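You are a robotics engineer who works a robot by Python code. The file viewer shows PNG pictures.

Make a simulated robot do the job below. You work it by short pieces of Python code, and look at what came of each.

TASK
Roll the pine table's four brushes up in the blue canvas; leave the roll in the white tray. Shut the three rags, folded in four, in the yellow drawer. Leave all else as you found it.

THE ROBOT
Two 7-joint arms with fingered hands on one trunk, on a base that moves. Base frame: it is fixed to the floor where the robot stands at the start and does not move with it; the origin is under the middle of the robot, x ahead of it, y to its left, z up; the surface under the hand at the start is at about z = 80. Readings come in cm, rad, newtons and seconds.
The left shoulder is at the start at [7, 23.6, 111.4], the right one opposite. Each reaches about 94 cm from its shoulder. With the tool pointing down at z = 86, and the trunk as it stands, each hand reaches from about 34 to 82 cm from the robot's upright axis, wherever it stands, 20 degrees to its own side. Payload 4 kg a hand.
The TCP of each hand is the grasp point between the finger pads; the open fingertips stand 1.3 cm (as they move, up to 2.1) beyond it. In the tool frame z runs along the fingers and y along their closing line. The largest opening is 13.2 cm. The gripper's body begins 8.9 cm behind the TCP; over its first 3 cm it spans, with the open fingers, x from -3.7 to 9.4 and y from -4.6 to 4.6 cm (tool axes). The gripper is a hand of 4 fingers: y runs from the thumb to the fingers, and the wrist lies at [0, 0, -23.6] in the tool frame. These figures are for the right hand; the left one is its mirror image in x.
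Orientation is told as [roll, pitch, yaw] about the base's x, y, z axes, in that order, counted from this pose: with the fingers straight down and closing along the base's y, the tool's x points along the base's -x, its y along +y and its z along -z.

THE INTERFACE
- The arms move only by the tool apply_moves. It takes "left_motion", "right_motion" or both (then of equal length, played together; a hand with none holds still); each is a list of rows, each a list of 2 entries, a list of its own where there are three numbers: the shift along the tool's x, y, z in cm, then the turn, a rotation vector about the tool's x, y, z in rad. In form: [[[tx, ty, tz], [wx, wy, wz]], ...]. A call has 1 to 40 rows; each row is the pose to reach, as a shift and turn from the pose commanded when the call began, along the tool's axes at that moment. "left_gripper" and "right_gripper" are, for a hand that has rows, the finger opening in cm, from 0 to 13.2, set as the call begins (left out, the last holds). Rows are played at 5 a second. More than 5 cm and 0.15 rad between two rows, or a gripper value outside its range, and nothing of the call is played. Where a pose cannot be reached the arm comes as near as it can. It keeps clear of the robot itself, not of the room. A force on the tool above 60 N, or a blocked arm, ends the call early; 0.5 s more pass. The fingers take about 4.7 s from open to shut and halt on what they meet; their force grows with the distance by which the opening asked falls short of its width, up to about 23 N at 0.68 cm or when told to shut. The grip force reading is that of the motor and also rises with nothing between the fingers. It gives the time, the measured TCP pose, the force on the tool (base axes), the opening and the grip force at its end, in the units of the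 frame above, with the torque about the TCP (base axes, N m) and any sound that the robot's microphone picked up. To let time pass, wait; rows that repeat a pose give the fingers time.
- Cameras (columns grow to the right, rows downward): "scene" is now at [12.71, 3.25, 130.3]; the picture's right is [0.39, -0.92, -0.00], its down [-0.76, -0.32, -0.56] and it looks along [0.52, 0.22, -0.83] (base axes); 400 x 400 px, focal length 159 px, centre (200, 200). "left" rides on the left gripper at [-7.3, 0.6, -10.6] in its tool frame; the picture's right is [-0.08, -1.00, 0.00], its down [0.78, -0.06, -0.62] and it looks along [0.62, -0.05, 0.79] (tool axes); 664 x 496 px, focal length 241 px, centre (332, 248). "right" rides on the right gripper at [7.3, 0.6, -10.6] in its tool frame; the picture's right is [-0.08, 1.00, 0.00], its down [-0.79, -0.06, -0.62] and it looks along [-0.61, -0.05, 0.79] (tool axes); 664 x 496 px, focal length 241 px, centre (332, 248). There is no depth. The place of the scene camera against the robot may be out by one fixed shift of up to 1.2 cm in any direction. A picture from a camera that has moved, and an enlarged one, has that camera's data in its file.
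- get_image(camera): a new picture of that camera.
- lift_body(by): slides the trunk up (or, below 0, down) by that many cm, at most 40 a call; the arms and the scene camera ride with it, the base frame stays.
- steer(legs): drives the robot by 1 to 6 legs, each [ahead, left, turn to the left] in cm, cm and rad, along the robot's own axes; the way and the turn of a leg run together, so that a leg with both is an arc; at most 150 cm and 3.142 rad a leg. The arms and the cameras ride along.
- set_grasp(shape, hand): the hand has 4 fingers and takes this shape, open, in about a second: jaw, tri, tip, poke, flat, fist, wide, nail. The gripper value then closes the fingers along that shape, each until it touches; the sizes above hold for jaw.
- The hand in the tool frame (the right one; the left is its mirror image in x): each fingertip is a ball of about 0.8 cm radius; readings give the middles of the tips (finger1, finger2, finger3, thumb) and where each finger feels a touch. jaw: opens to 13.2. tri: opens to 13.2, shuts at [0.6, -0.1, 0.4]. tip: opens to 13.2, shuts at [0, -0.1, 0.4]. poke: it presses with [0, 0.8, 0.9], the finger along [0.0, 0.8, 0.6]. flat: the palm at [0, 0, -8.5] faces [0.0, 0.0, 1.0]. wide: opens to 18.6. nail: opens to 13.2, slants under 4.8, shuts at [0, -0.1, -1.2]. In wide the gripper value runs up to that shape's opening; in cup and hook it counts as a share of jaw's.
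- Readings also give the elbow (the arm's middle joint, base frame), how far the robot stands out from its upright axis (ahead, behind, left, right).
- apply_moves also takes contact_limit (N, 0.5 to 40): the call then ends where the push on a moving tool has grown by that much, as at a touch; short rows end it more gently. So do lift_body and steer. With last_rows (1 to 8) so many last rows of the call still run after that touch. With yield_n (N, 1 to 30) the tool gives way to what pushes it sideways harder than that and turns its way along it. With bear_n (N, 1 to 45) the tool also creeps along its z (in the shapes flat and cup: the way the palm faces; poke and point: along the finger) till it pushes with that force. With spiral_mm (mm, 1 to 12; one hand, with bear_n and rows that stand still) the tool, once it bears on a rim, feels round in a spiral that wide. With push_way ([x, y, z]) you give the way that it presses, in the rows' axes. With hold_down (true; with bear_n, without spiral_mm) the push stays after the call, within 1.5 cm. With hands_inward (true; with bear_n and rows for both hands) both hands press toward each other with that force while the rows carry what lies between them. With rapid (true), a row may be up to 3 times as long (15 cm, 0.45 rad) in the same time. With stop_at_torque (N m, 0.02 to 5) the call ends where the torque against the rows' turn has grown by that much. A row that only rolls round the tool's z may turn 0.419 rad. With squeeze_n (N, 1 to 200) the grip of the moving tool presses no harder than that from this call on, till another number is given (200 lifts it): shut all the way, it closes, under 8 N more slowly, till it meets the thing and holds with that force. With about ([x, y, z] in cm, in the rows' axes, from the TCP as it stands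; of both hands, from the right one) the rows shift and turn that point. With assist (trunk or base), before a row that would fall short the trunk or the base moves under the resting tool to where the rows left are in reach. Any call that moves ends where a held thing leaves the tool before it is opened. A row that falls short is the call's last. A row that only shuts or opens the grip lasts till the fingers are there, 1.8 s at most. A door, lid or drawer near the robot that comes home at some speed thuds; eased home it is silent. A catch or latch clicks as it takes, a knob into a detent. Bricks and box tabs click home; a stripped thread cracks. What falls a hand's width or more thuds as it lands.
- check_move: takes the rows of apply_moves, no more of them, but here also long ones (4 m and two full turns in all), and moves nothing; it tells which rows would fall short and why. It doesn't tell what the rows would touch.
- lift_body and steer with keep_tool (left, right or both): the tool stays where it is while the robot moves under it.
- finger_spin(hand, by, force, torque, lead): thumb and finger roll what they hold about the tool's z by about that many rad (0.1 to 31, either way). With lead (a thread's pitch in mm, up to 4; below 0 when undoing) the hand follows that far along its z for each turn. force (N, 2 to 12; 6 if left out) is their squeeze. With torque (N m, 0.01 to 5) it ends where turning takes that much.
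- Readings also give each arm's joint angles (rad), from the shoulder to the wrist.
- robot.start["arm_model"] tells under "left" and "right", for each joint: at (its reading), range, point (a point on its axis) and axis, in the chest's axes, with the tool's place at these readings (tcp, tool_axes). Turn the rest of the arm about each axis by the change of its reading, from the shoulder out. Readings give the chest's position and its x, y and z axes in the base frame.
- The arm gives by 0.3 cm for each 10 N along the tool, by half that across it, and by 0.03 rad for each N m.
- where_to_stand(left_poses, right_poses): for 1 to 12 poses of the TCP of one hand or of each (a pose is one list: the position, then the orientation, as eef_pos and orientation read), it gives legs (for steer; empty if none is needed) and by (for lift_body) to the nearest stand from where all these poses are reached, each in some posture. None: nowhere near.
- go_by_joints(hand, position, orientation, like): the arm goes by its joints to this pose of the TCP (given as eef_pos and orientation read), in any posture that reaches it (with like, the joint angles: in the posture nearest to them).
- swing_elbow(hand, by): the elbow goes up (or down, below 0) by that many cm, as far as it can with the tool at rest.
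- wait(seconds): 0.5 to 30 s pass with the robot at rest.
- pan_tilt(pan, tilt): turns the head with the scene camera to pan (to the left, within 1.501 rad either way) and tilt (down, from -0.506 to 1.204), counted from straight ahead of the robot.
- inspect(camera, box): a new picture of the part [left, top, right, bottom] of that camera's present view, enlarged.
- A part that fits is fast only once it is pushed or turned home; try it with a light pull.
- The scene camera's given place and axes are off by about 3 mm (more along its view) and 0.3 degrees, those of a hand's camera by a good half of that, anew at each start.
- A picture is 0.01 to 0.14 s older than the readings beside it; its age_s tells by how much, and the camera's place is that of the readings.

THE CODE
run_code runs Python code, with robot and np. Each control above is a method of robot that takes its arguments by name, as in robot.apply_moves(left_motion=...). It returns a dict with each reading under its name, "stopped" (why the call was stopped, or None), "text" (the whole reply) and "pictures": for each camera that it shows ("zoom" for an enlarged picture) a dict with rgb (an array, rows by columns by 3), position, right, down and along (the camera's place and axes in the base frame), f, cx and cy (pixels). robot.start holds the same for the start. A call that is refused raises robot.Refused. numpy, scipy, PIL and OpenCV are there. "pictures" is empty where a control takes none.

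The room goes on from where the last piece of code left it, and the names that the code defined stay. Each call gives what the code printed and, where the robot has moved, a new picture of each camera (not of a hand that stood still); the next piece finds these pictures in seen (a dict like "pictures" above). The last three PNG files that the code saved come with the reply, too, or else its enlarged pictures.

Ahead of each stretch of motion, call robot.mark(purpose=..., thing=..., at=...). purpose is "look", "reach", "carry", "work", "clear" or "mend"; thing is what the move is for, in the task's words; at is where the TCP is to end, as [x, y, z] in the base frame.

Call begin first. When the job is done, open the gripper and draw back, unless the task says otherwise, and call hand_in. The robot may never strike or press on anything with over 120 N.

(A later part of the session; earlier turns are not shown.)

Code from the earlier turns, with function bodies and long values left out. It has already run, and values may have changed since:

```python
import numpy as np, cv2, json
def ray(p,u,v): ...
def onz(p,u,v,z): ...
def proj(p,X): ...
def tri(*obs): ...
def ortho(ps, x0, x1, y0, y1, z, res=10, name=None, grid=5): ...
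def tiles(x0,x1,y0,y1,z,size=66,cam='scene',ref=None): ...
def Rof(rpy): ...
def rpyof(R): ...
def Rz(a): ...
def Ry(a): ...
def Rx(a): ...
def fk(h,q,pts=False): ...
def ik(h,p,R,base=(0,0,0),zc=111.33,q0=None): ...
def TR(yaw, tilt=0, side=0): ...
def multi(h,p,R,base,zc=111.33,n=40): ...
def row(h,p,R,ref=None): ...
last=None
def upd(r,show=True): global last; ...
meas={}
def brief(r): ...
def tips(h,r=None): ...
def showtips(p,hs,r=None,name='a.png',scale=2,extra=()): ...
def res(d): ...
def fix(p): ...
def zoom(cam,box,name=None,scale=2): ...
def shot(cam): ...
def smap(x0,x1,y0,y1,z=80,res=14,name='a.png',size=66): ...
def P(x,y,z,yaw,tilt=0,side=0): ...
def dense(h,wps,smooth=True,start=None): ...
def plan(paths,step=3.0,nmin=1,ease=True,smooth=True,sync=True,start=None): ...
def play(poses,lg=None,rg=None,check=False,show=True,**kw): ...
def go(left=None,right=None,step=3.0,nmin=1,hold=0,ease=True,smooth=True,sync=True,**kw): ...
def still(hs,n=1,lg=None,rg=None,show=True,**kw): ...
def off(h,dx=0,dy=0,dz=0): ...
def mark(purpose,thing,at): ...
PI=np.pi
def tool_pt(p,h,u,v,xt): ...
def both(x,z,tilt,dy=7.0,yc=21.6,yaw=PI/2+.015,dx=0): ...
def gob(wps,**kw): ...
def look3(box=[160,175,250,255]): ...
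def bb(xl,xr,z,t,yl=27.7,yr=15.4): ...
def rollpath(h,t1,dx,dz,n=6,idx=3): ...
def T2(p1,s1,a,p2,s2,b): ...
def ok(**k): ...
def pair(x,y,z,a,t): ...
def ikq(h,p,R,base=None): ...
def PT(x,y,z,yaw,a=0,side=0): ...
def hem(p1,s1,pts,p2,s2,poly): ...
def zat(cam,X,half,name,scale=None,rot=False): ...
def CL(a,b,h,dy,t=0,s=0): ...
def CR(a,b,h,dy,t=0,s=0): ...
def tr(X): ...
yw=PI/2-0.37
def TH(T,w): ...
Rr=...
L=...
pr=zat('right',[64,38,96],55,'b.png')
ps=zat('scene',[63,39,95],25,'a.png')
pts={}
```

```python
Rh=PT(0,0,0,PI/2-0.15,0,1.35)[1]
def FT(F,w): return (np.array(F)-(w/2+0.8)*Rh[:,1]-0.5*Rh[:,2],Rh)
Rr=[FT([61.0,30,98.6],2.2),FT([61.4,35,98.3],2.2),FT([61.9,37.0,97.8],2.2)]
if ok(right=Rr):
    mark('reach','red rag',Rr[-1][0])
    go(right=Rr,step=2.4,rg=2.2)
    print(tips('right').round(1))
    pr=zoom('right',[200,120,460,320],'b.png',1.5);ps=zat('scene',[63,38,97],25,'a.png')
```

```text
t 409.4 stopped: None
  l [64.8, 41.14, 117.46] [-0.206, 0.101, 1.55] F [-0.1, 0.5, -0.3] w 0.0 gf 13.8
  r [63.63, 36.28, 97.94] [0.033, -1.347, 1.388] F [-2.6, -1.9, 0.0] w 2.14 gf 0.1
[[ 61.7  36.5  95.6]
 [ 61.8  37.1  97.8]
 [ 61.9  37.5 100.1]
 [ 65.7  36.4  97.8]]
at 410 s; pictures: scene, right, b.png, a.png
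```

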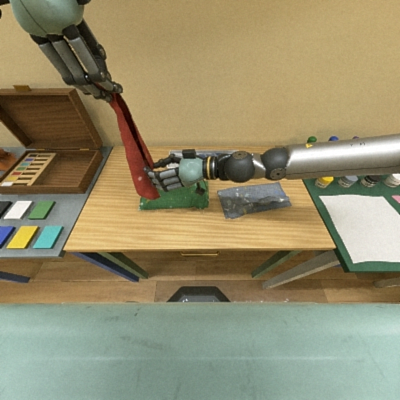

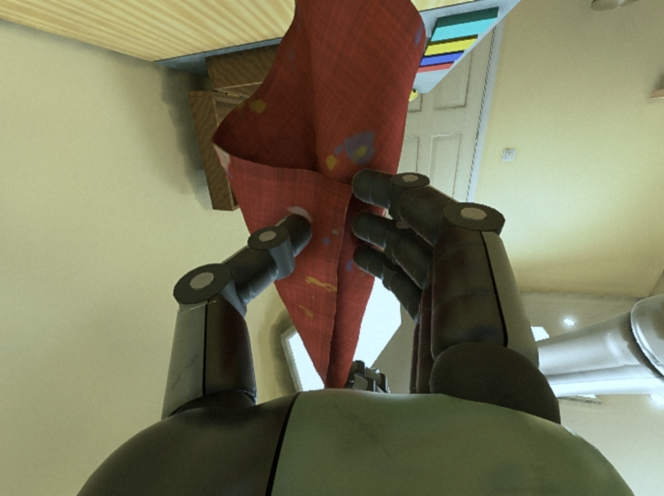

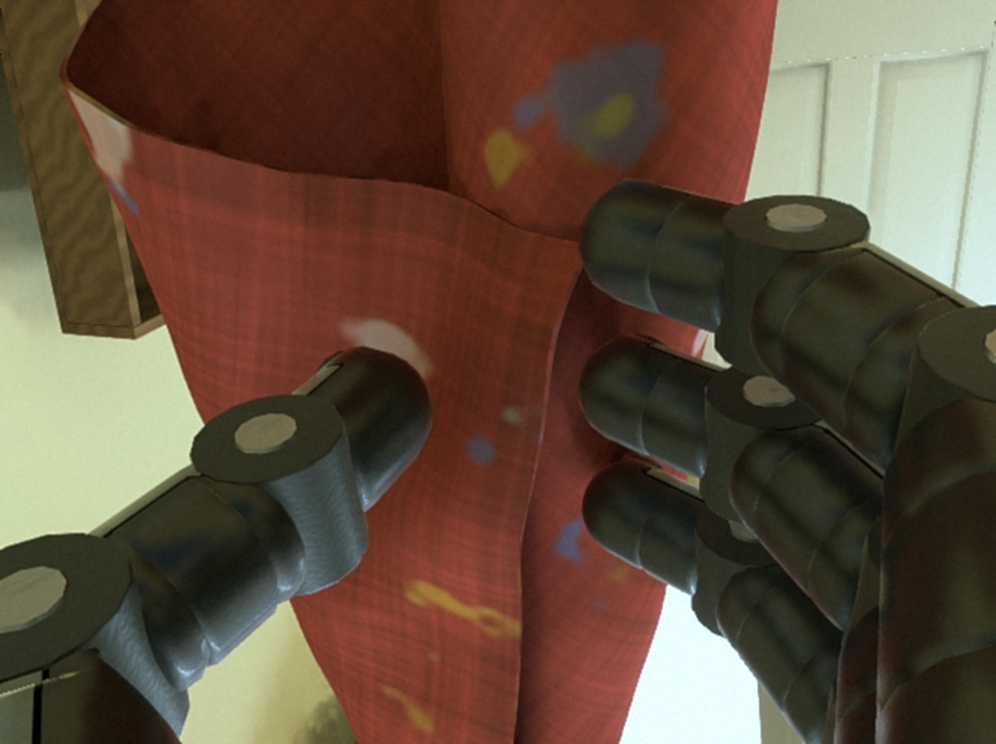

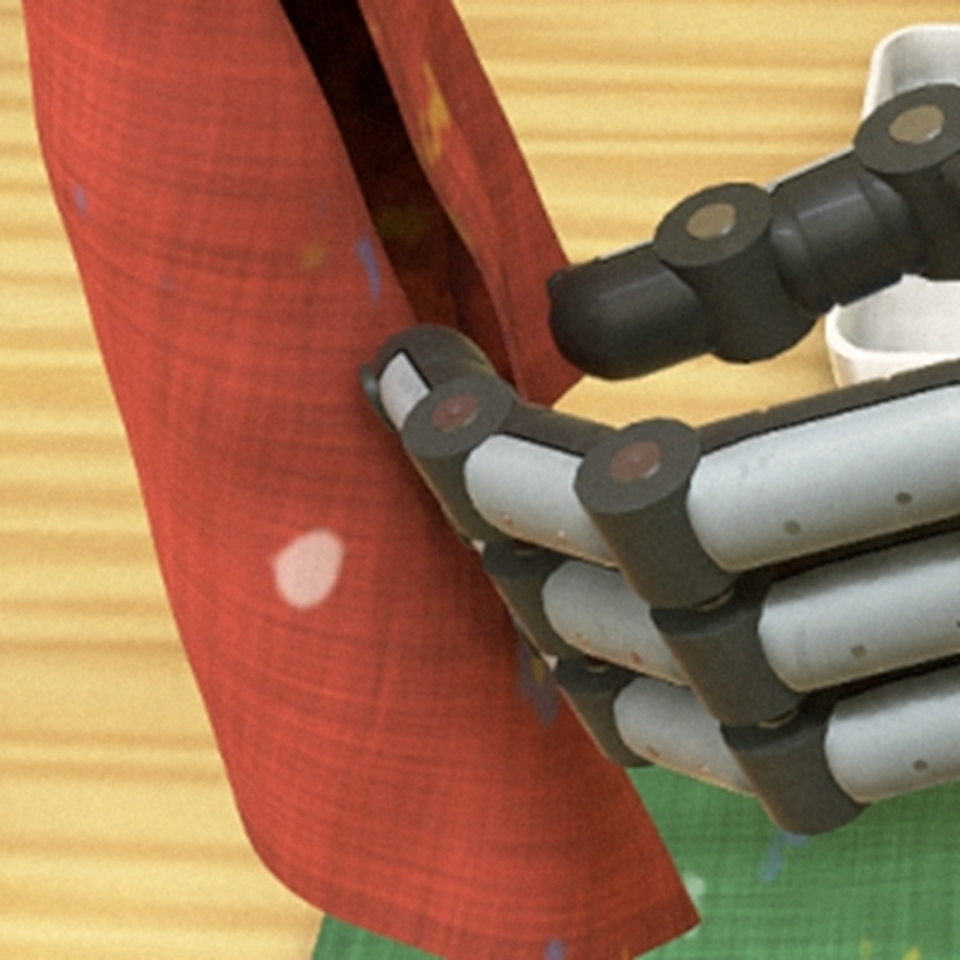

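```python
hem(ps,2.4,[(400,120),(435,195),(482,268),(505,330),(520,400)],pr,1.5,[(585,243),(558,330),(543,430),(520,600),(515,740)])
print(T2(ps,2.4,(370,268),pr,1.5,(570,540)),T2(ps,2.4,(435,115),pr,1.5,(440,600)))
```

```text
(400, 120) [519. 639.] [ 64.08  37.82 102.94] 0.0
(435, 195) [521. 591.] [ 63.92  37.62 101.77] 0.0
(482, 268) [527. 551.] [ 63.67  37.18 100.69] 0.0
(505, 330) [533. 500.] [63.47 37.07 99.71] 0.0
(520, 400) [543. 433.] [63.25 37.09 98.55] 0.0
(array([ 63.09,  38.48, 101.2 ]), 0.03) (array([ 65.4 ,  37.84, 102.06]), 0.1)
at 410 s; pictures: none, as the robot has not moved
```

```python
Rr=[FT([60.9,37.0,97.9],2.2),FT([60.8,37.5,97.9],2.2),FT([62.2,37.7,97.8],2.2)]
if ok(right=Rr):
    mark('reach','red rag',Rr[-1][0])
    go(right=Rr,step=0.7)
    print(tips('right').round(1))
    pr=zoom('right',[200,120,460,320],'b.png',1.5);ps=zat('scene',[63,38,97],25,'a.png')
```

```text
t 412.2 stopped: None
  l [64.84, 41.15, 117.48] [-0.206, 0.101, 1.55] F [0.0, 0.5, -0.2] w 0.0 gf 14.3
  r [64.03, 36.96, 97.85] [0.002, -1.349, 1.421] F [-2.8, -1.5, -0.1] w 2.14 gf 0.1
[[ 62.2  37.2  95.5]
 [ 62.2  37.7  97.7]
 [ 62.2  38.2 100. ]
 [ 66.1  37.1  97.7]]
at 413 s; pictures: scene, right, b.png, a.png
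```

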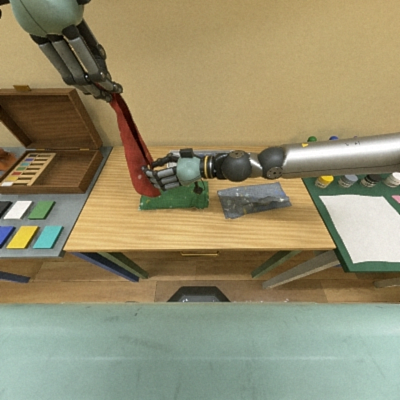

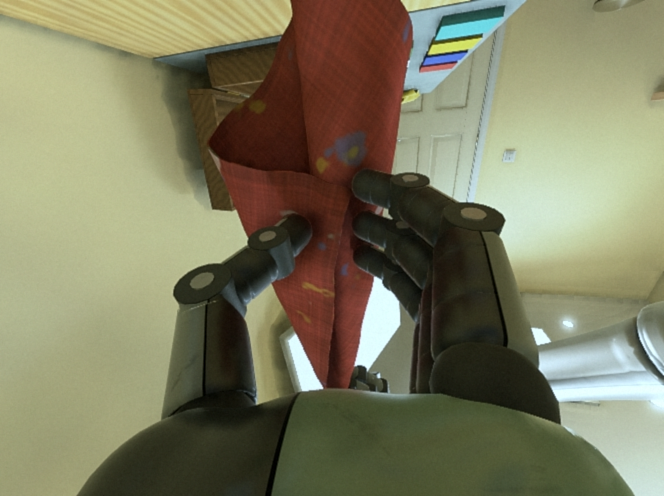

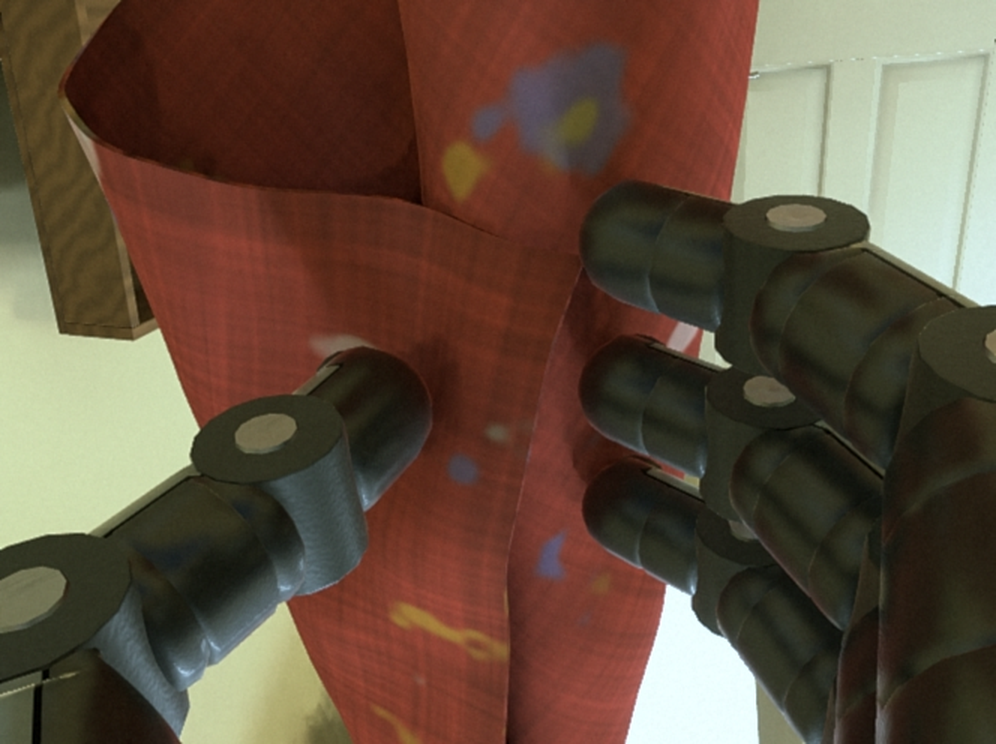

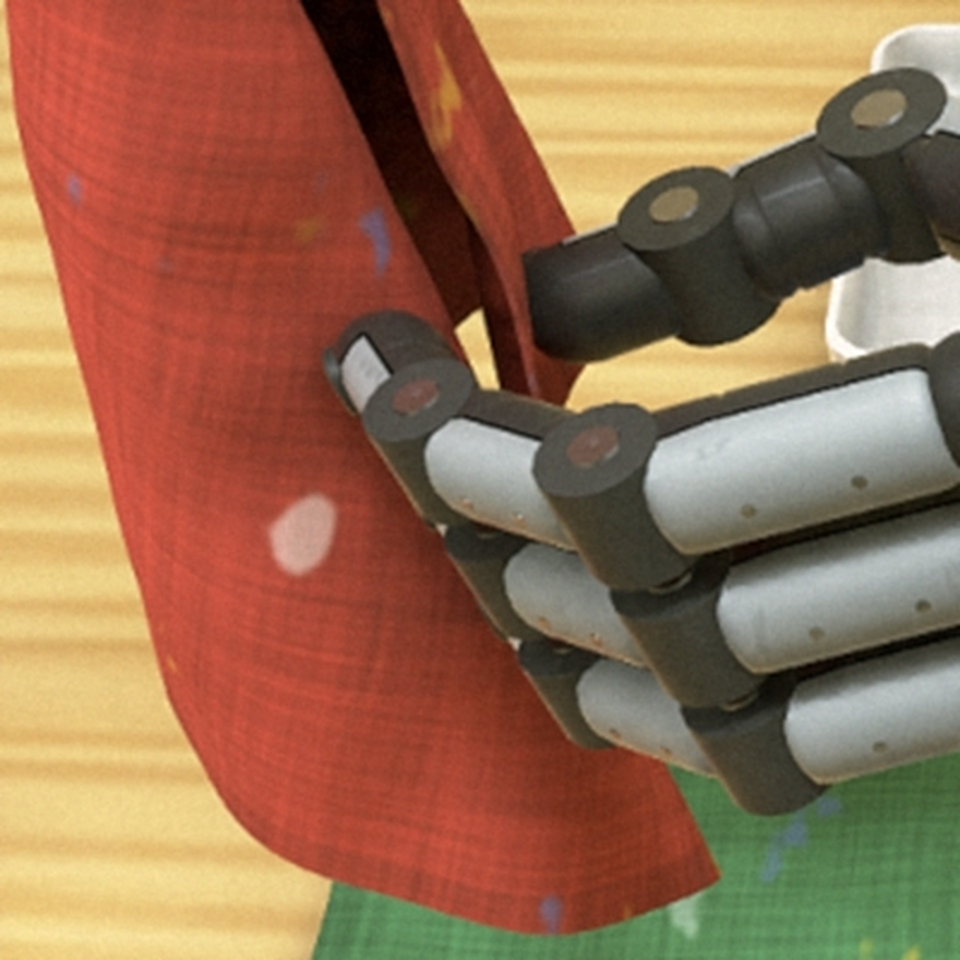

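```python
hem(ps,2.4,[(400,60),(440,175),(485,245),(512,310),(535,395)],pr,1.5,[(585,255),(550,345),(528,450),(507,590),(508,740)])
print(T2(ps,2.4,(377,237),pr,1.5,(552,558)),T2(ps,2.4,(448,95),pr,1.5,(425,622)))
```

```text
(400, 60) [508. 693.] [ 64.58  37.78 103.53] 0.0
(440, 175) [507. 611.] [ 64.44  37.7  101.69] 0.01
(485, 245) [510. 568.] [ 64.24  37.3  100.61] 0.0
(512, 310) [518. 517.] [64.02 37.13 99.58] 0.01
(535, 395) [531. 436.] [63.71 37.07 98.2 ] 0.0
(array([ 63.74,  38.57, 101.15]), 0.01) (array([ 65.89,  37.8 , 101.99]), 0.08)
at 413 s; pictures: none, as the robot has not moved
```

```python
go(right=off('right',-0.2,0.3,0),nmin=4,ease=False,rg=1.2)
print(tips('right').round(1))
pr=zoom('right',[230,140,430,290],'b.png',1.5);ps=zat('scene',[63,38,97],25,'a.png')
```

```text
t 414.7 stopped: None
  l [64.83, 41.15, 117.48] [-0.206, 0.101, 1.55] F [0.2, 0.5, -0.1] w 0.0 gf 14.0
  r [63.82, 37.24, 97.86] [0.0, -1.349, 1.421] F [-2.5, -1.7, 0.1] w 0.75 gf 1.5
[[ 62.7  37.4  95.5]
 [ 62.9  37.8  97.8]
 [ 62.9  38.3 100. ]
 [ 65.   37.2  97.9]]
at 416 s; pictures: scene, right, b.png, a.png
```

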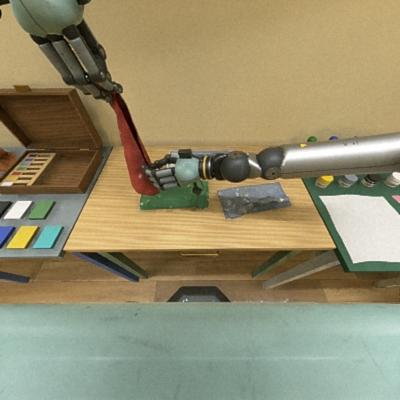

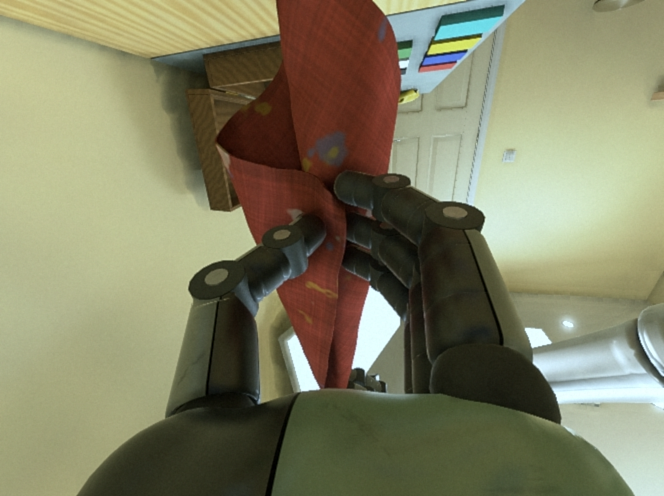

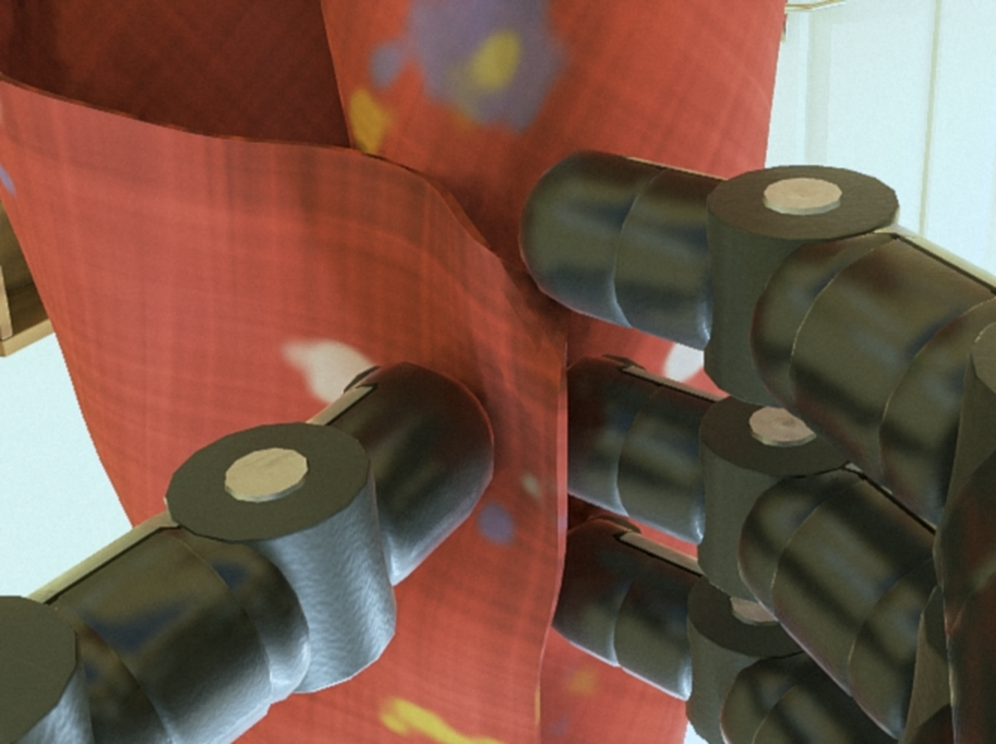

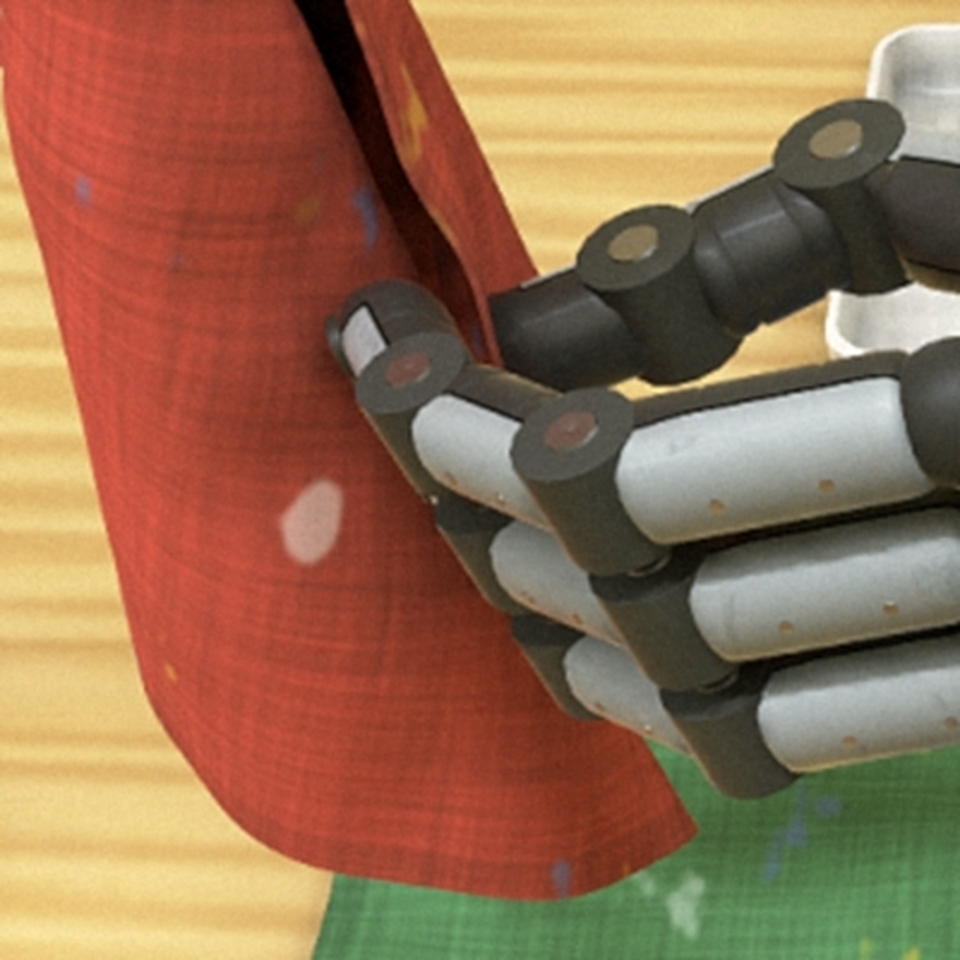

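```python
Rr=[PT(64.3,33,99.5,PI/2-0.12,0,1.15),PT(66,27,104,PI/2-0.05,0,0.65),PT(68,25.5,110,PI/2,-0.03,0.1)]
L=[PT(65,41.5,116,PI/2,-0.18,-0.1),PT(66.5,42.7,113,PI/2,-0.1,-0.08),PT(68,44,110,PI/2,-0.03,-0.05)]
print([np.linalg.norm(a[0]-b[0]).round(1) for a,b in zip(L,Rr)])
if ok(left=L,right=Rr):
    r=still(['right'],n=4,rg=0,squeeze_n=14)
    if r['right_gripper_force']>6:
        mark('work','red rag',Rr[-1][0])
        go(left=L,right=Rr,step=2.2)
    ps=zat('scene',[68,35,100],65,'a.png')
    pl=zoom('left',[200,30,480,380],'b.png',1.5);pr=zoom('right',[200,30,480,380],'c.png',1.5)
```

```text
[np.float64(18.6), np.float64(18.1), np.float64(18.5)]
t 417.1 stopped: None
  l [64.82, 41.15, 117.48] [-0.206, 0.101, 1.552] F [-0.1, 0.3, -0.2] w 0.0 gf 14.4
  r [63.82, 37.24, 97.87] [0.0, -1.349, 1.421] F [-2.5, -1.6, 0.0] w 0.24 gf 13.4
t 422.2 stopped: None
  l [68.07, 43.9, 109.96] [-0.03, 0.045, 1.569] F [0.1, 0.1, -0.3] w 0.0 gf 14.2
  r [68.0, 25.38, 109.97] [-0.031, -0.11, 1.57] F [-0.2, 0.0, -1.0] w 0.0 gf 14.0
at 423 s; pictures: scene, right, left, a.png, b.png, c.png
```

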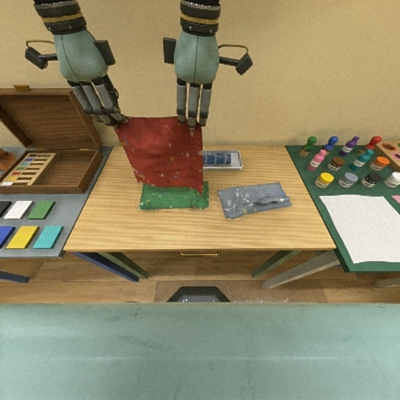

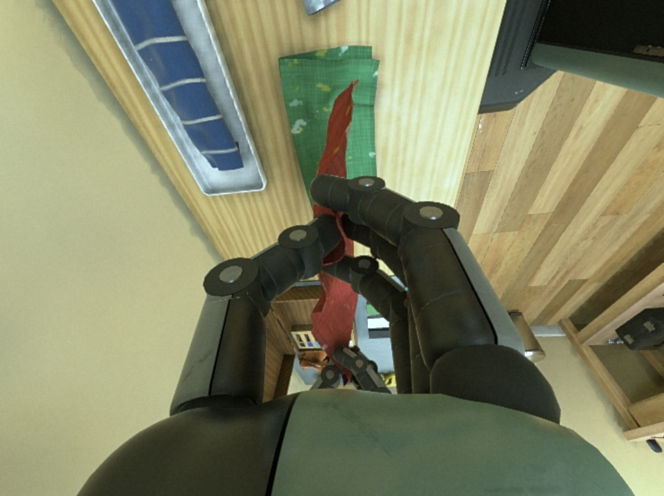

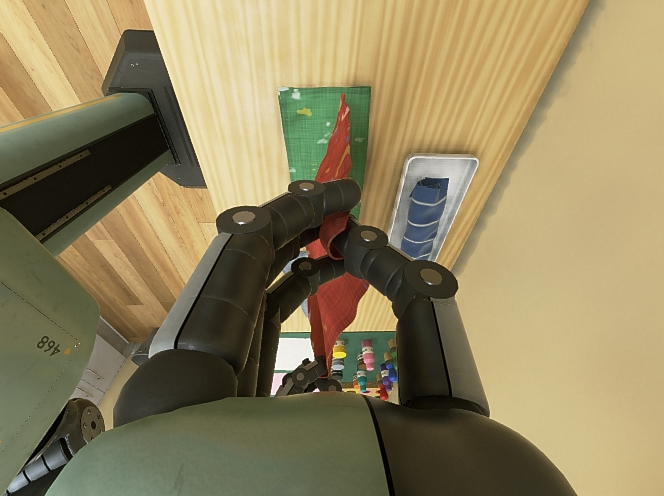

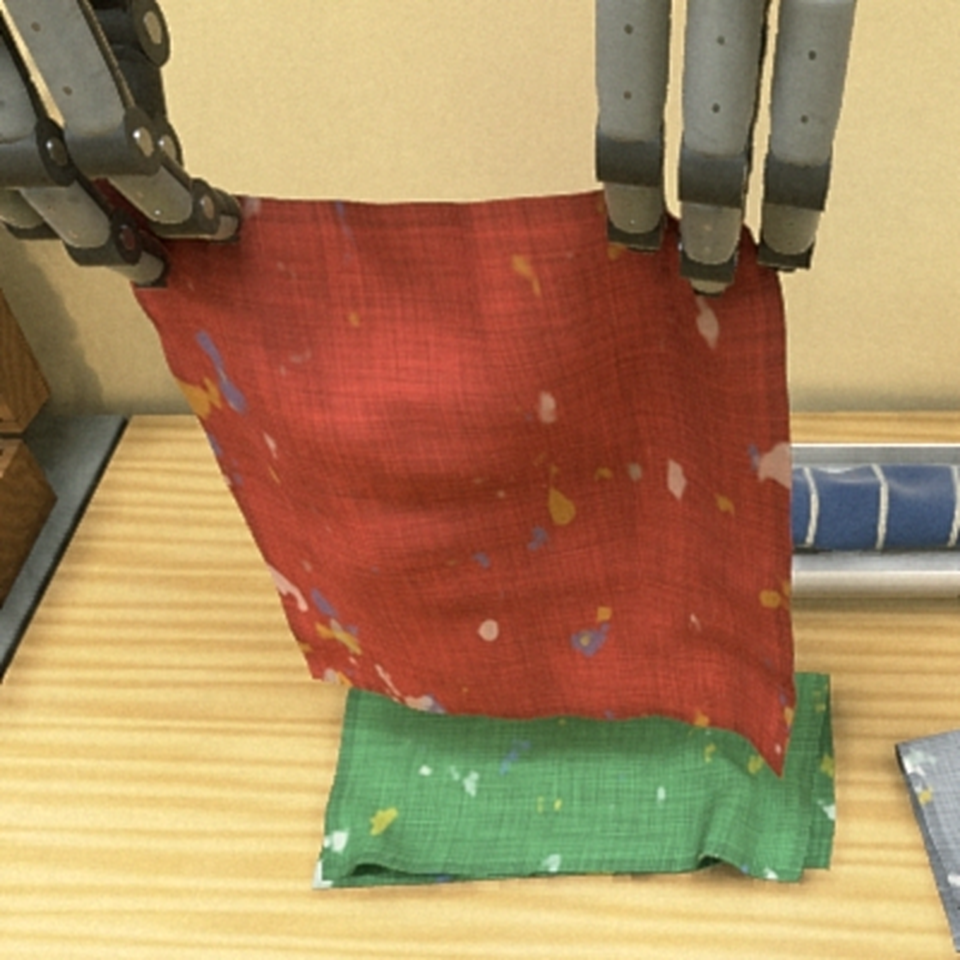

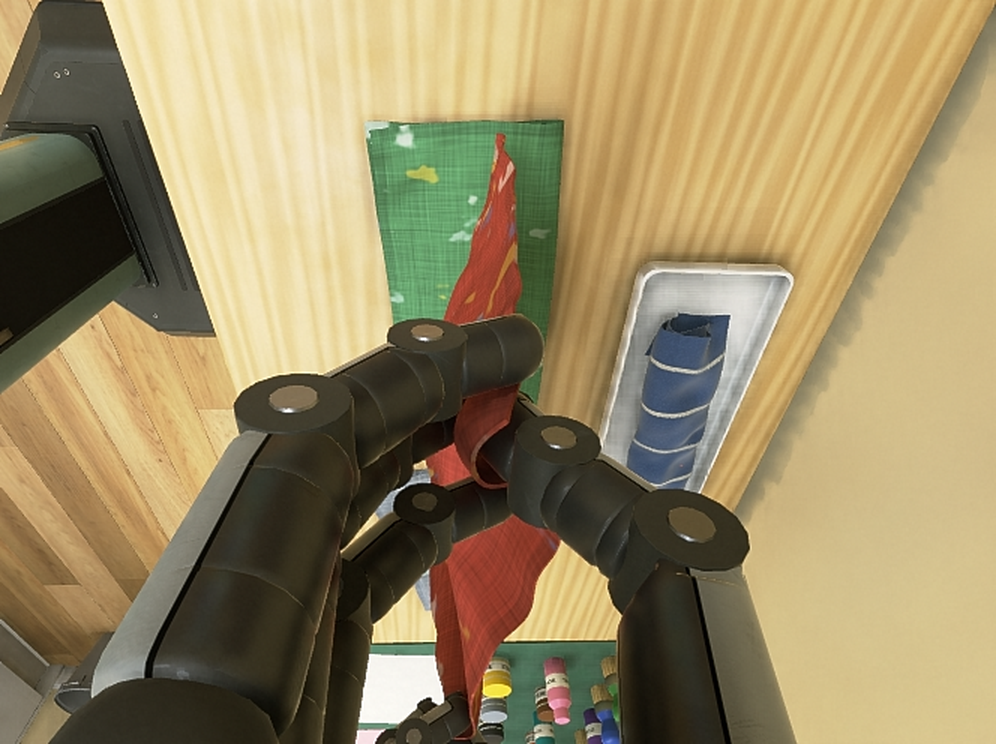

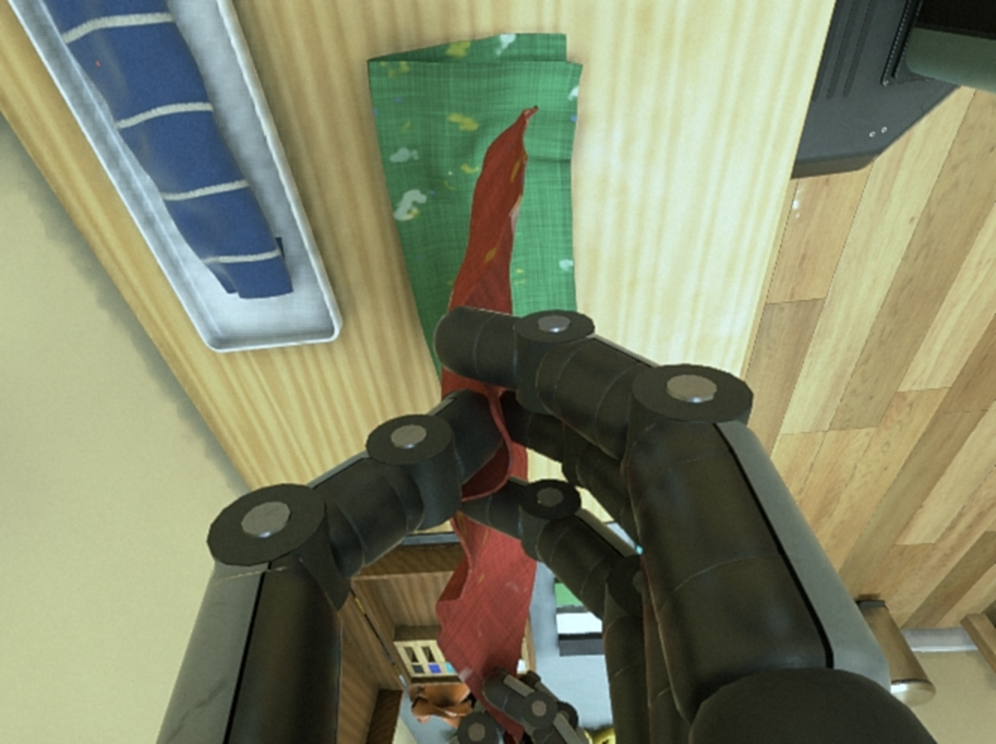

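```python
bl=T2(ps,2.4,(309,679),pl,1.5,(500,133));br=T2(ps,2.4,(779,777),pr,1.5,(536,107));print(bl,br,np.linalg.norm(bl[0]-meas['left'][0]),np.linalg.norm(br[0]-meas['right'][0]))
print(last['stands out'],last['trunk travel left (down, up)'],last['chest position'])
for by in (22,30):
  for bx in (-3,-10):
    for yaw in (PI/2,):
      for a in (-1.35,-1.55):
        print(bx,by,a,[ (lambda e:(e[0],e[1].round(1).tolist()))(ikq('right',*PT(x,22.5,71.2,yaw+0.047,a),base=[bx,by,0.046])) for x in(48.5,25)])
```

```text
(array([69.54, 46.8 , 85.84]), 0.13) (array([65.21, 22.97, 84.94]), 0.05) 24.338144958069414 25.300061264747956
[56.0, 29.0, 46.0, 32.0] [-59.3, 34.7] [18.27, 22.13, 111.4]
-3 22 -1.35 [(0.0, [1.2, 0.2, -2.2, 1.9, -0.8, -1.9, -0.2]), (8.7, [1.3, -0.0, -2.5, 2.3, -0.1, -2.0, -0.6])]
-3 22 -1.55 [(0.5, [1.3, -0.0, -2.5, 1.8, -0.3, -2.0, -0.4]), (11.8, [1.3, -0.0, -2.5, 2.2, -0.2, -2.0, -0.5])]
-10 22 -1.35 [(0.0, [1.3, 0.1, -2.2, 1.7, -0.9, -1.7, 0.0]), (5.5, [1.3, 0.0, -2.5, 2.2, -0.0, -2.0, -0.6])]
-10 22 -1.55 [(0.0, [1.3, 0.0, -2.4, 1.6, -0.8, -1.8, 0.0]), (8.6, [1.3, -0.0, -2.5, 2.1, -0.2, -2.0, -0.5])]
-3 30 -1.35 [(0.0, [1.3, 0.3, -2.3, 2.0, -0.8, -1.9, -0.0]), (9.2, [1.3, 0.2, -2.5, 2.4, -0.3, -2.0, -0.4])]
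-3 30 -1.55 [(1.6, [1.4, 0.2, -2.5, 1.9, -0.6, -2.0, -0.1]), (12.5, [1.3, 0.2, -2.5, 2.4, -0.4, -2.0, -0.3])]
-10 30 -1.35 [(0.0, [1.4, 0.2, -2.4, 1.8, -0.9, -1.7, 0.2]), (5.9, [1.3, 0.2, -2.5, 2.3, -0.3, -2.0, -0.4])]
-10 30 -1.55 [(0.0, [1.4, 0.1, -2.5, 1.7, -0.8, -1.9, 0.2]), (9.3, [1.3, 0.2, -2.5, 2.3, -0.4, -2.0, -0.3])]
at 423 s; pictures: none, as the robot has not moved
```

```python
def HP(x,y,z,psi,a): return PT(x,y,z,PI/2+0.047+psi,a)
def chain(h,poses,base,q0,zc=111.33):
    out=[];q=np.array(q0)
    for p,R in poses:
        q,e=ik(h,p,R,base,zc,q);out.append((round(float(e),1),q.copy()))
    return out
qr=np.array(last['right_joint angles'])
for bx in (-8,):
  for by in (22,):
    for psi in (0,0.4,0.7,0.9):
      for a0,a1 in ((-1.4,-1.4),(-1.4,-0.9)):
        P_=[PT(45,20,95,PI/2+psi,-0.5),HP(38,20,80,psi,-1.2)]+[HP(x,21,71.2,psi,a) for x,a in zip((49.5,43,37,31,25),(a0,a0,(a0+a1)/2,a1,a1))]
        c=chain('right',P_,[bx,by,0.046],[2.1,.4,-2.1,2.0,-1.1,.3,.2])
        print(bx,by,psi,a1,[e for e,q in c],c[2][1].round(1),c[-1][1].round(1))
```

```text
-8 22 0 -1.4 [0.0, 5.4, 0.0, 0.0, 1.6, 4.5, 7.3] [ 1.2  0.1 -2.1  1.7 -1.2 -1.8  0.2] [ 1.3  0.  -2.5  2.2 -0.1 -2.  -0.5]
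-8 22 0 -0.9 [0.0, 5.4, 0.0, 0.0, 0.0, 0.0, 0.6] [ 1.2  0.1 -2.1  1.7 -1.2 -1.8  0.2] [ 1.1  0.3 -2.2  2.3 -0.  -2.  -0.9]
-8 22 0.4 -1.4 [0.0, 0.0, 2.6, 0.0, 0.9, 2.8, 5.1] [ 1.4 -0.  -2.5  1.7 -1.4 -1.8  0.7] [ 1.3  0.  -2.5  2.3 -0.7 -2.  -0.1]
-8 22 0.4 -0.9 [0.0, 0.0, 2.6, 0.0, 0.0, 0.0, 0.0] [ 1.4 -0.  -2.5  1.7 -1.4 -1.8  0.7] [ 1.   0.5 -1.9  2.4 -1.1 -1.7 -0.4]
-8 22 0.7 -1.4 [0.0, 0.0, 0.0, 0.0, 0.0, 0.0, 0.0] [ 1.1  0.7 -2.2  1.7  0.9 -0.3 -2.1] [ 0.6  0.7 -2.3  2.1  1.3 -0.2 -2.8]
-8 22 0.7 -0.9 [0.0, 0.0, 0.0, 0.0, 0.0, 0.0, 0.0] [ 1.1  0.7 -2.2  1.7  0.9 -0.3 -2.1] [ 0.8  0.8 -2.3  2.4  1.1 -0.9 -2.8]
-8 22 0.9 -1.4 [0.0, 0.0, 0.0, 0.0, 0.0, 0.0, 0.0] [ 1.1  0.7 -2.2  1.7  0.7 -0.  -2. ] [ 0.8  0.8 -2.4  2.1  1.1 -0.1 -2.6]
-8 22 0.9 -0.9 [0.0, 0.0, 0.0, 0.0, 0.0, 0.0, 0.0] [ 1.1  0.7 -2.2  1.7  0.7 -0.  -2. ] [ 1.1  0.9 -2.4  2.4  0.6 -0.7 -2.4]
at 423 s; pictures: none, as the robot has not moved
```

```python
bs=[-1,21.3,0.046]
for roll in (0,PI):
  for psi in (0.7,0.85):
    def HP2(x,y,z,psi,a):
        p,R=HP(x,y,z,psi,a);return p,R@Rz(roll)
    P_=[HP2(x,20,71.2,psi,-1.45) for x in (49.5,43,37,31,25)]
    c=chain('right',P_,bs,[1.1,.7,-2.2,1.7,.8,-.2,-2.0+roll])
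    print(round(roll,1),psi,[e for e,q in c],c[0][1].round(1),c[-1][1].round(1))
    sh=np.array([18.07+1,22.23-21.3,0])
    for p,R in (P_[0],P_[-1]):
        print('   ',robot.where_to_stand(right_poses=[list(p+sh)+list(rpyof(R))])['text'][:200])
ql=np.array(last['left_joint angles'])
for h,x,y,z in[('left',68.5,33.5,81.2),('right',68.5,33.5,81.2),('right',68.5,3,81.2),('left',54,37,81.2),('left',39,40,68),('right',39,5,68),('left',39,22,68),('left',39,40,92)]:
    for yaw in (0.05,PI+0.05):
        q,e=ik(h,*P(x,y,z,yaw),bs,111.33,[2.1,.4,-2.1,2.0,-1.1,.3,0.]);print(h,x,y,z,round(yaw,1),round(e,1),q.round(1))
```

```text
0 0.7 [0.0, 0.0, 0.0, 0.0, 0.0] [ 0.9  0.7 -2.2  1.9  1.  -0.2 -2.3] [ 0.4  0.7 -2.3  2.1  1.4  0.  -2.9]
    legs: []
by: 0.0
    legs: []
by: 0.0
0 0.85 [0.0, 0.0, 0.0, 0.0, 0.0] [ 1.   0.8 -2.3  1.8  0.9 -0.1 -2.2] [ 0.6  0.8 -2.4  2.1  1.3  0.  -2.8]
    legs: []
by: 0.0
    legs: []
by: 0.0
3.1 0.7 [0.0, 0.0, 0.0, 0.0, 0.0] [ 0.9  0.7 -2.2  1.9  1.  -0.2  0.9] [ 0.4  0.7 -2.3  2.1  1.4  0.   0.2]
    legs: []
by: 0.0
    legs: []
by: 0.0
3.1 0.85 [0.0, 0.0, 0.0, 0.0, 0.0] [ 1.   0.8 -2.3  1.8  0.9 -0.1  1. ] [ 0.6  0.8 -2.4  2.1  1.3  0.   0.3]
    legs: []
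by: 0.0
    legs: []
by: 0.0
left 68.5 33.5 81.2 0.1 0.0 [ 1.8 -0.1 -2.5  0.8 -1.   0.9 -2.1]
left 68.5 33.5 81.2 3.2 0.0 [ 1.8 -0.1 -2.4  0.6 -1.1  0.8  0.9]
right 68.5 33.5 81.2 0.1 2.9 [ 1.8 -0.4 -2.5  0.6 -0.8  0.9  1.3]
right 68.5 33.5 81.2 3.2 2.9 [ 1.8 -0.4 -2.5  0.6 -0.8  0.9 -1.8]
right 68.5 3 81.2 0.1 0.0 [ 1.8  0.2 -2.2  0.9 -1.2  0.5  0.7]
right 68.5 3 81.2 3.2 0.0 [ 1.9  0.2 -2.5  1.  -0.9  0.7 -2.2]
left 54 37 81.2 0.1 0.0 [ 2.2  0.2 -2.5  1.7 -0.7  0.5 -1.7]
left 54 37 81.2 3.2 0.0 [ 1.9  0.4 -2.   1.6 -1.2  0.3  1.2]
left 39 40 68 0.1 0.0 [ 1.9  0.5 -2.4  2.1 -0.8 -0.1 -1.7]
left 39 40 68 3.2 0.0 [ 1.7  0.6 -2.2  2.1 -1.  -0.2  1.4]
right 39 5 68 0.1 0.0 [ 1.7  0.6 -2.2  2.1 -1.1 -0.2  1.4]
right 39 5 68 3.2 0.0 [ 1.9  0.5 -2.4  2.2 -0.8 -0.1 -1.7]
left 39 22 68 0.1 0.0 [ 1.9 -0.1 -2.3  1.9 -0.8  0.1 -1.3]
left 39 22 68 3.2 0.0 [ 1.6  0.1 -2.   1.8 -1.1 -0.1  1.7]
left 39 40 92 0.1 0.0 [ 2.4  0.6 -2.2  2.3 -1.1  0.5 -1.6]
left 39 40 92 3.2 0.0 [ 2.3  0.7 -2.   2.3 -1.3  0.4  1.5]
at 423 s; pictures: scene
```

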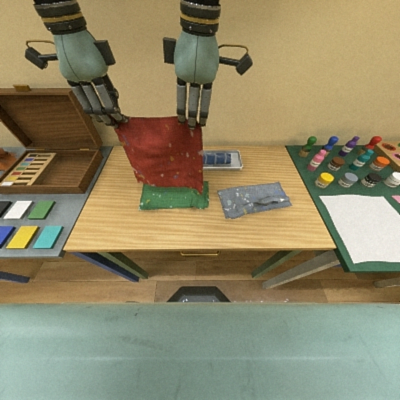

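```python
mark('carry','red rag',[50,43,110])
r=upd(robot.steer(legs=[[-18,0,0]]));print(r['robot x, y, heading'])
ps=zat('scene',[52,34,94],70,'a.png')
```

```text
t 424.6 stopped: None
  l [49.46, 43.0, 110.16] [-0.035, 0.045, 1.567] F [-0.4, 0.2, 0.1] w 0.0 gf 14.7
  r [49.36, 24.5, 110.14] [-0.038, -0.1, 1.569] F [-0.7, -0.2, -0.7] w 0.0 gf 14.0
[-0.33, 21.03, 0.046]
at 425 s; pictures: scene, right, left, a.png
```

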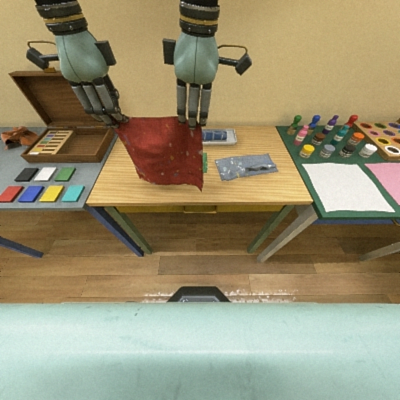

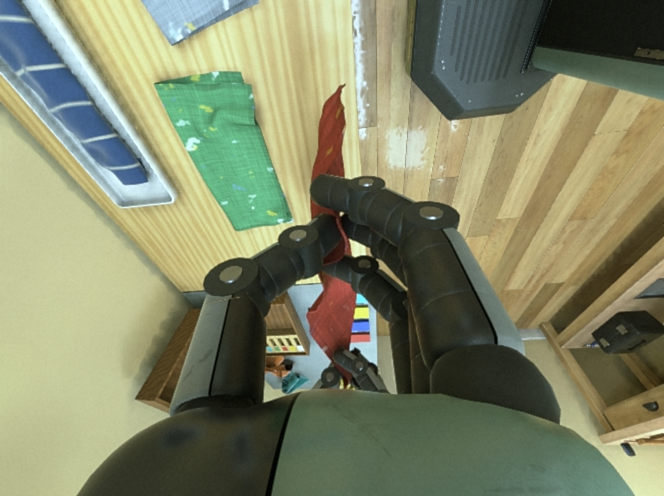

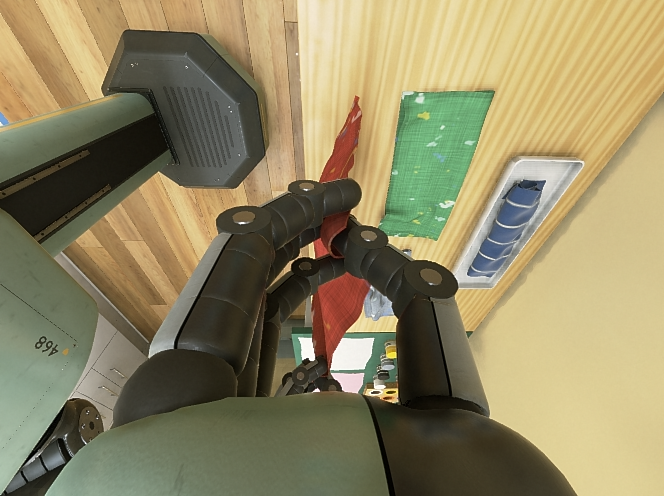

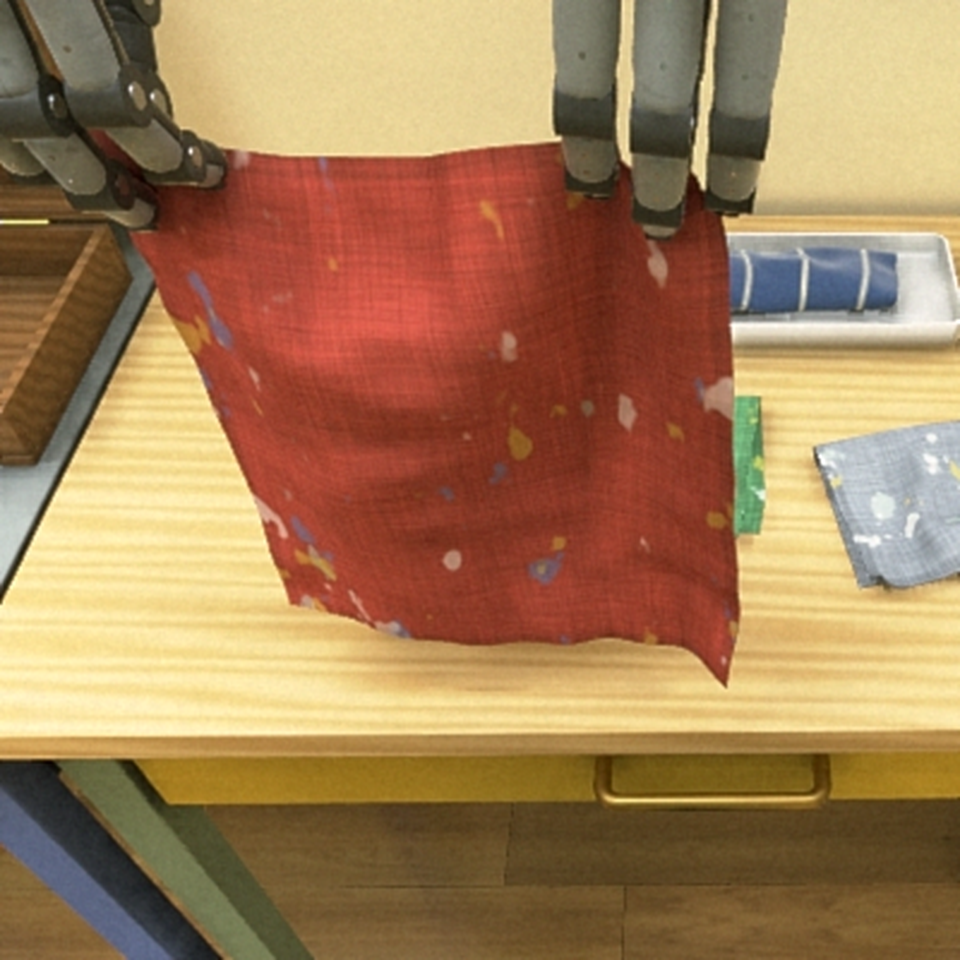

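```python
print(onz(seen['left'],403,91,80),onz(seen['right'],241,71,80),'(were 60.9,45.7 / 63.1,20.3)')
L=[PT(47.3,45.5,106.2,PI/2+0.3,0,0),PT(48.8,46,102.8,PI/2+0.25,0,0),PT(53.5,46,99.0,PI/2+0.15,0,0),PT(61.5,46,92.3,PI/2+0.05,0,0)]
Rr=[PT(49.5,26.4,107.0,PI/2+0.15,0,-0.03),PT(50.8,26.7,103.7,PI/2+0.15,0,-0.05),PT(55,26.7,99.9,PI/2+0.1,0,-0.05),PT(62.6,26.7,93.2,PI/2+0.05,0,-0.05)]
print([np.linalg.norm(a[0]-b[0]).round(1) for a,b in zip(L,Rr)])
if ok(left=L,right=Rr):
    mark('work','red rag',L[-1][0])
    go(left=L,right=Rr,step=1.7)
    ps=zat('scene',[54,36,86],48,'a.png')
    pl=zoom('left',[100,30,480,380],'b.png',1.5);pr=zoom('right',[200,30,580,380],'c.png',1.5)
```

```text
[60.81 46.12 80.  ] [62.9  20.32 80.  ] (were 60.9,45.7 / 63.1,20.3)
[np.float64(19.2), np.float64(19.4), np.float64(19.4), np.float64(19.4)]
t 432.2 stopped: None
  l [61.88, 46.05, 92.09] [0.003, 0.003, 1.627] F [0.1, 0.2, -0.2] w 0.0 gf 14.0
  r [62.92, 26.82, 93.01] [0.004, 0.054, 1.629] F [-0.1, 0.3, -0.7] w 0.0 gf 14.1
at 433 s; pictures: scene, right, left, a.png, b.png, c.png
```

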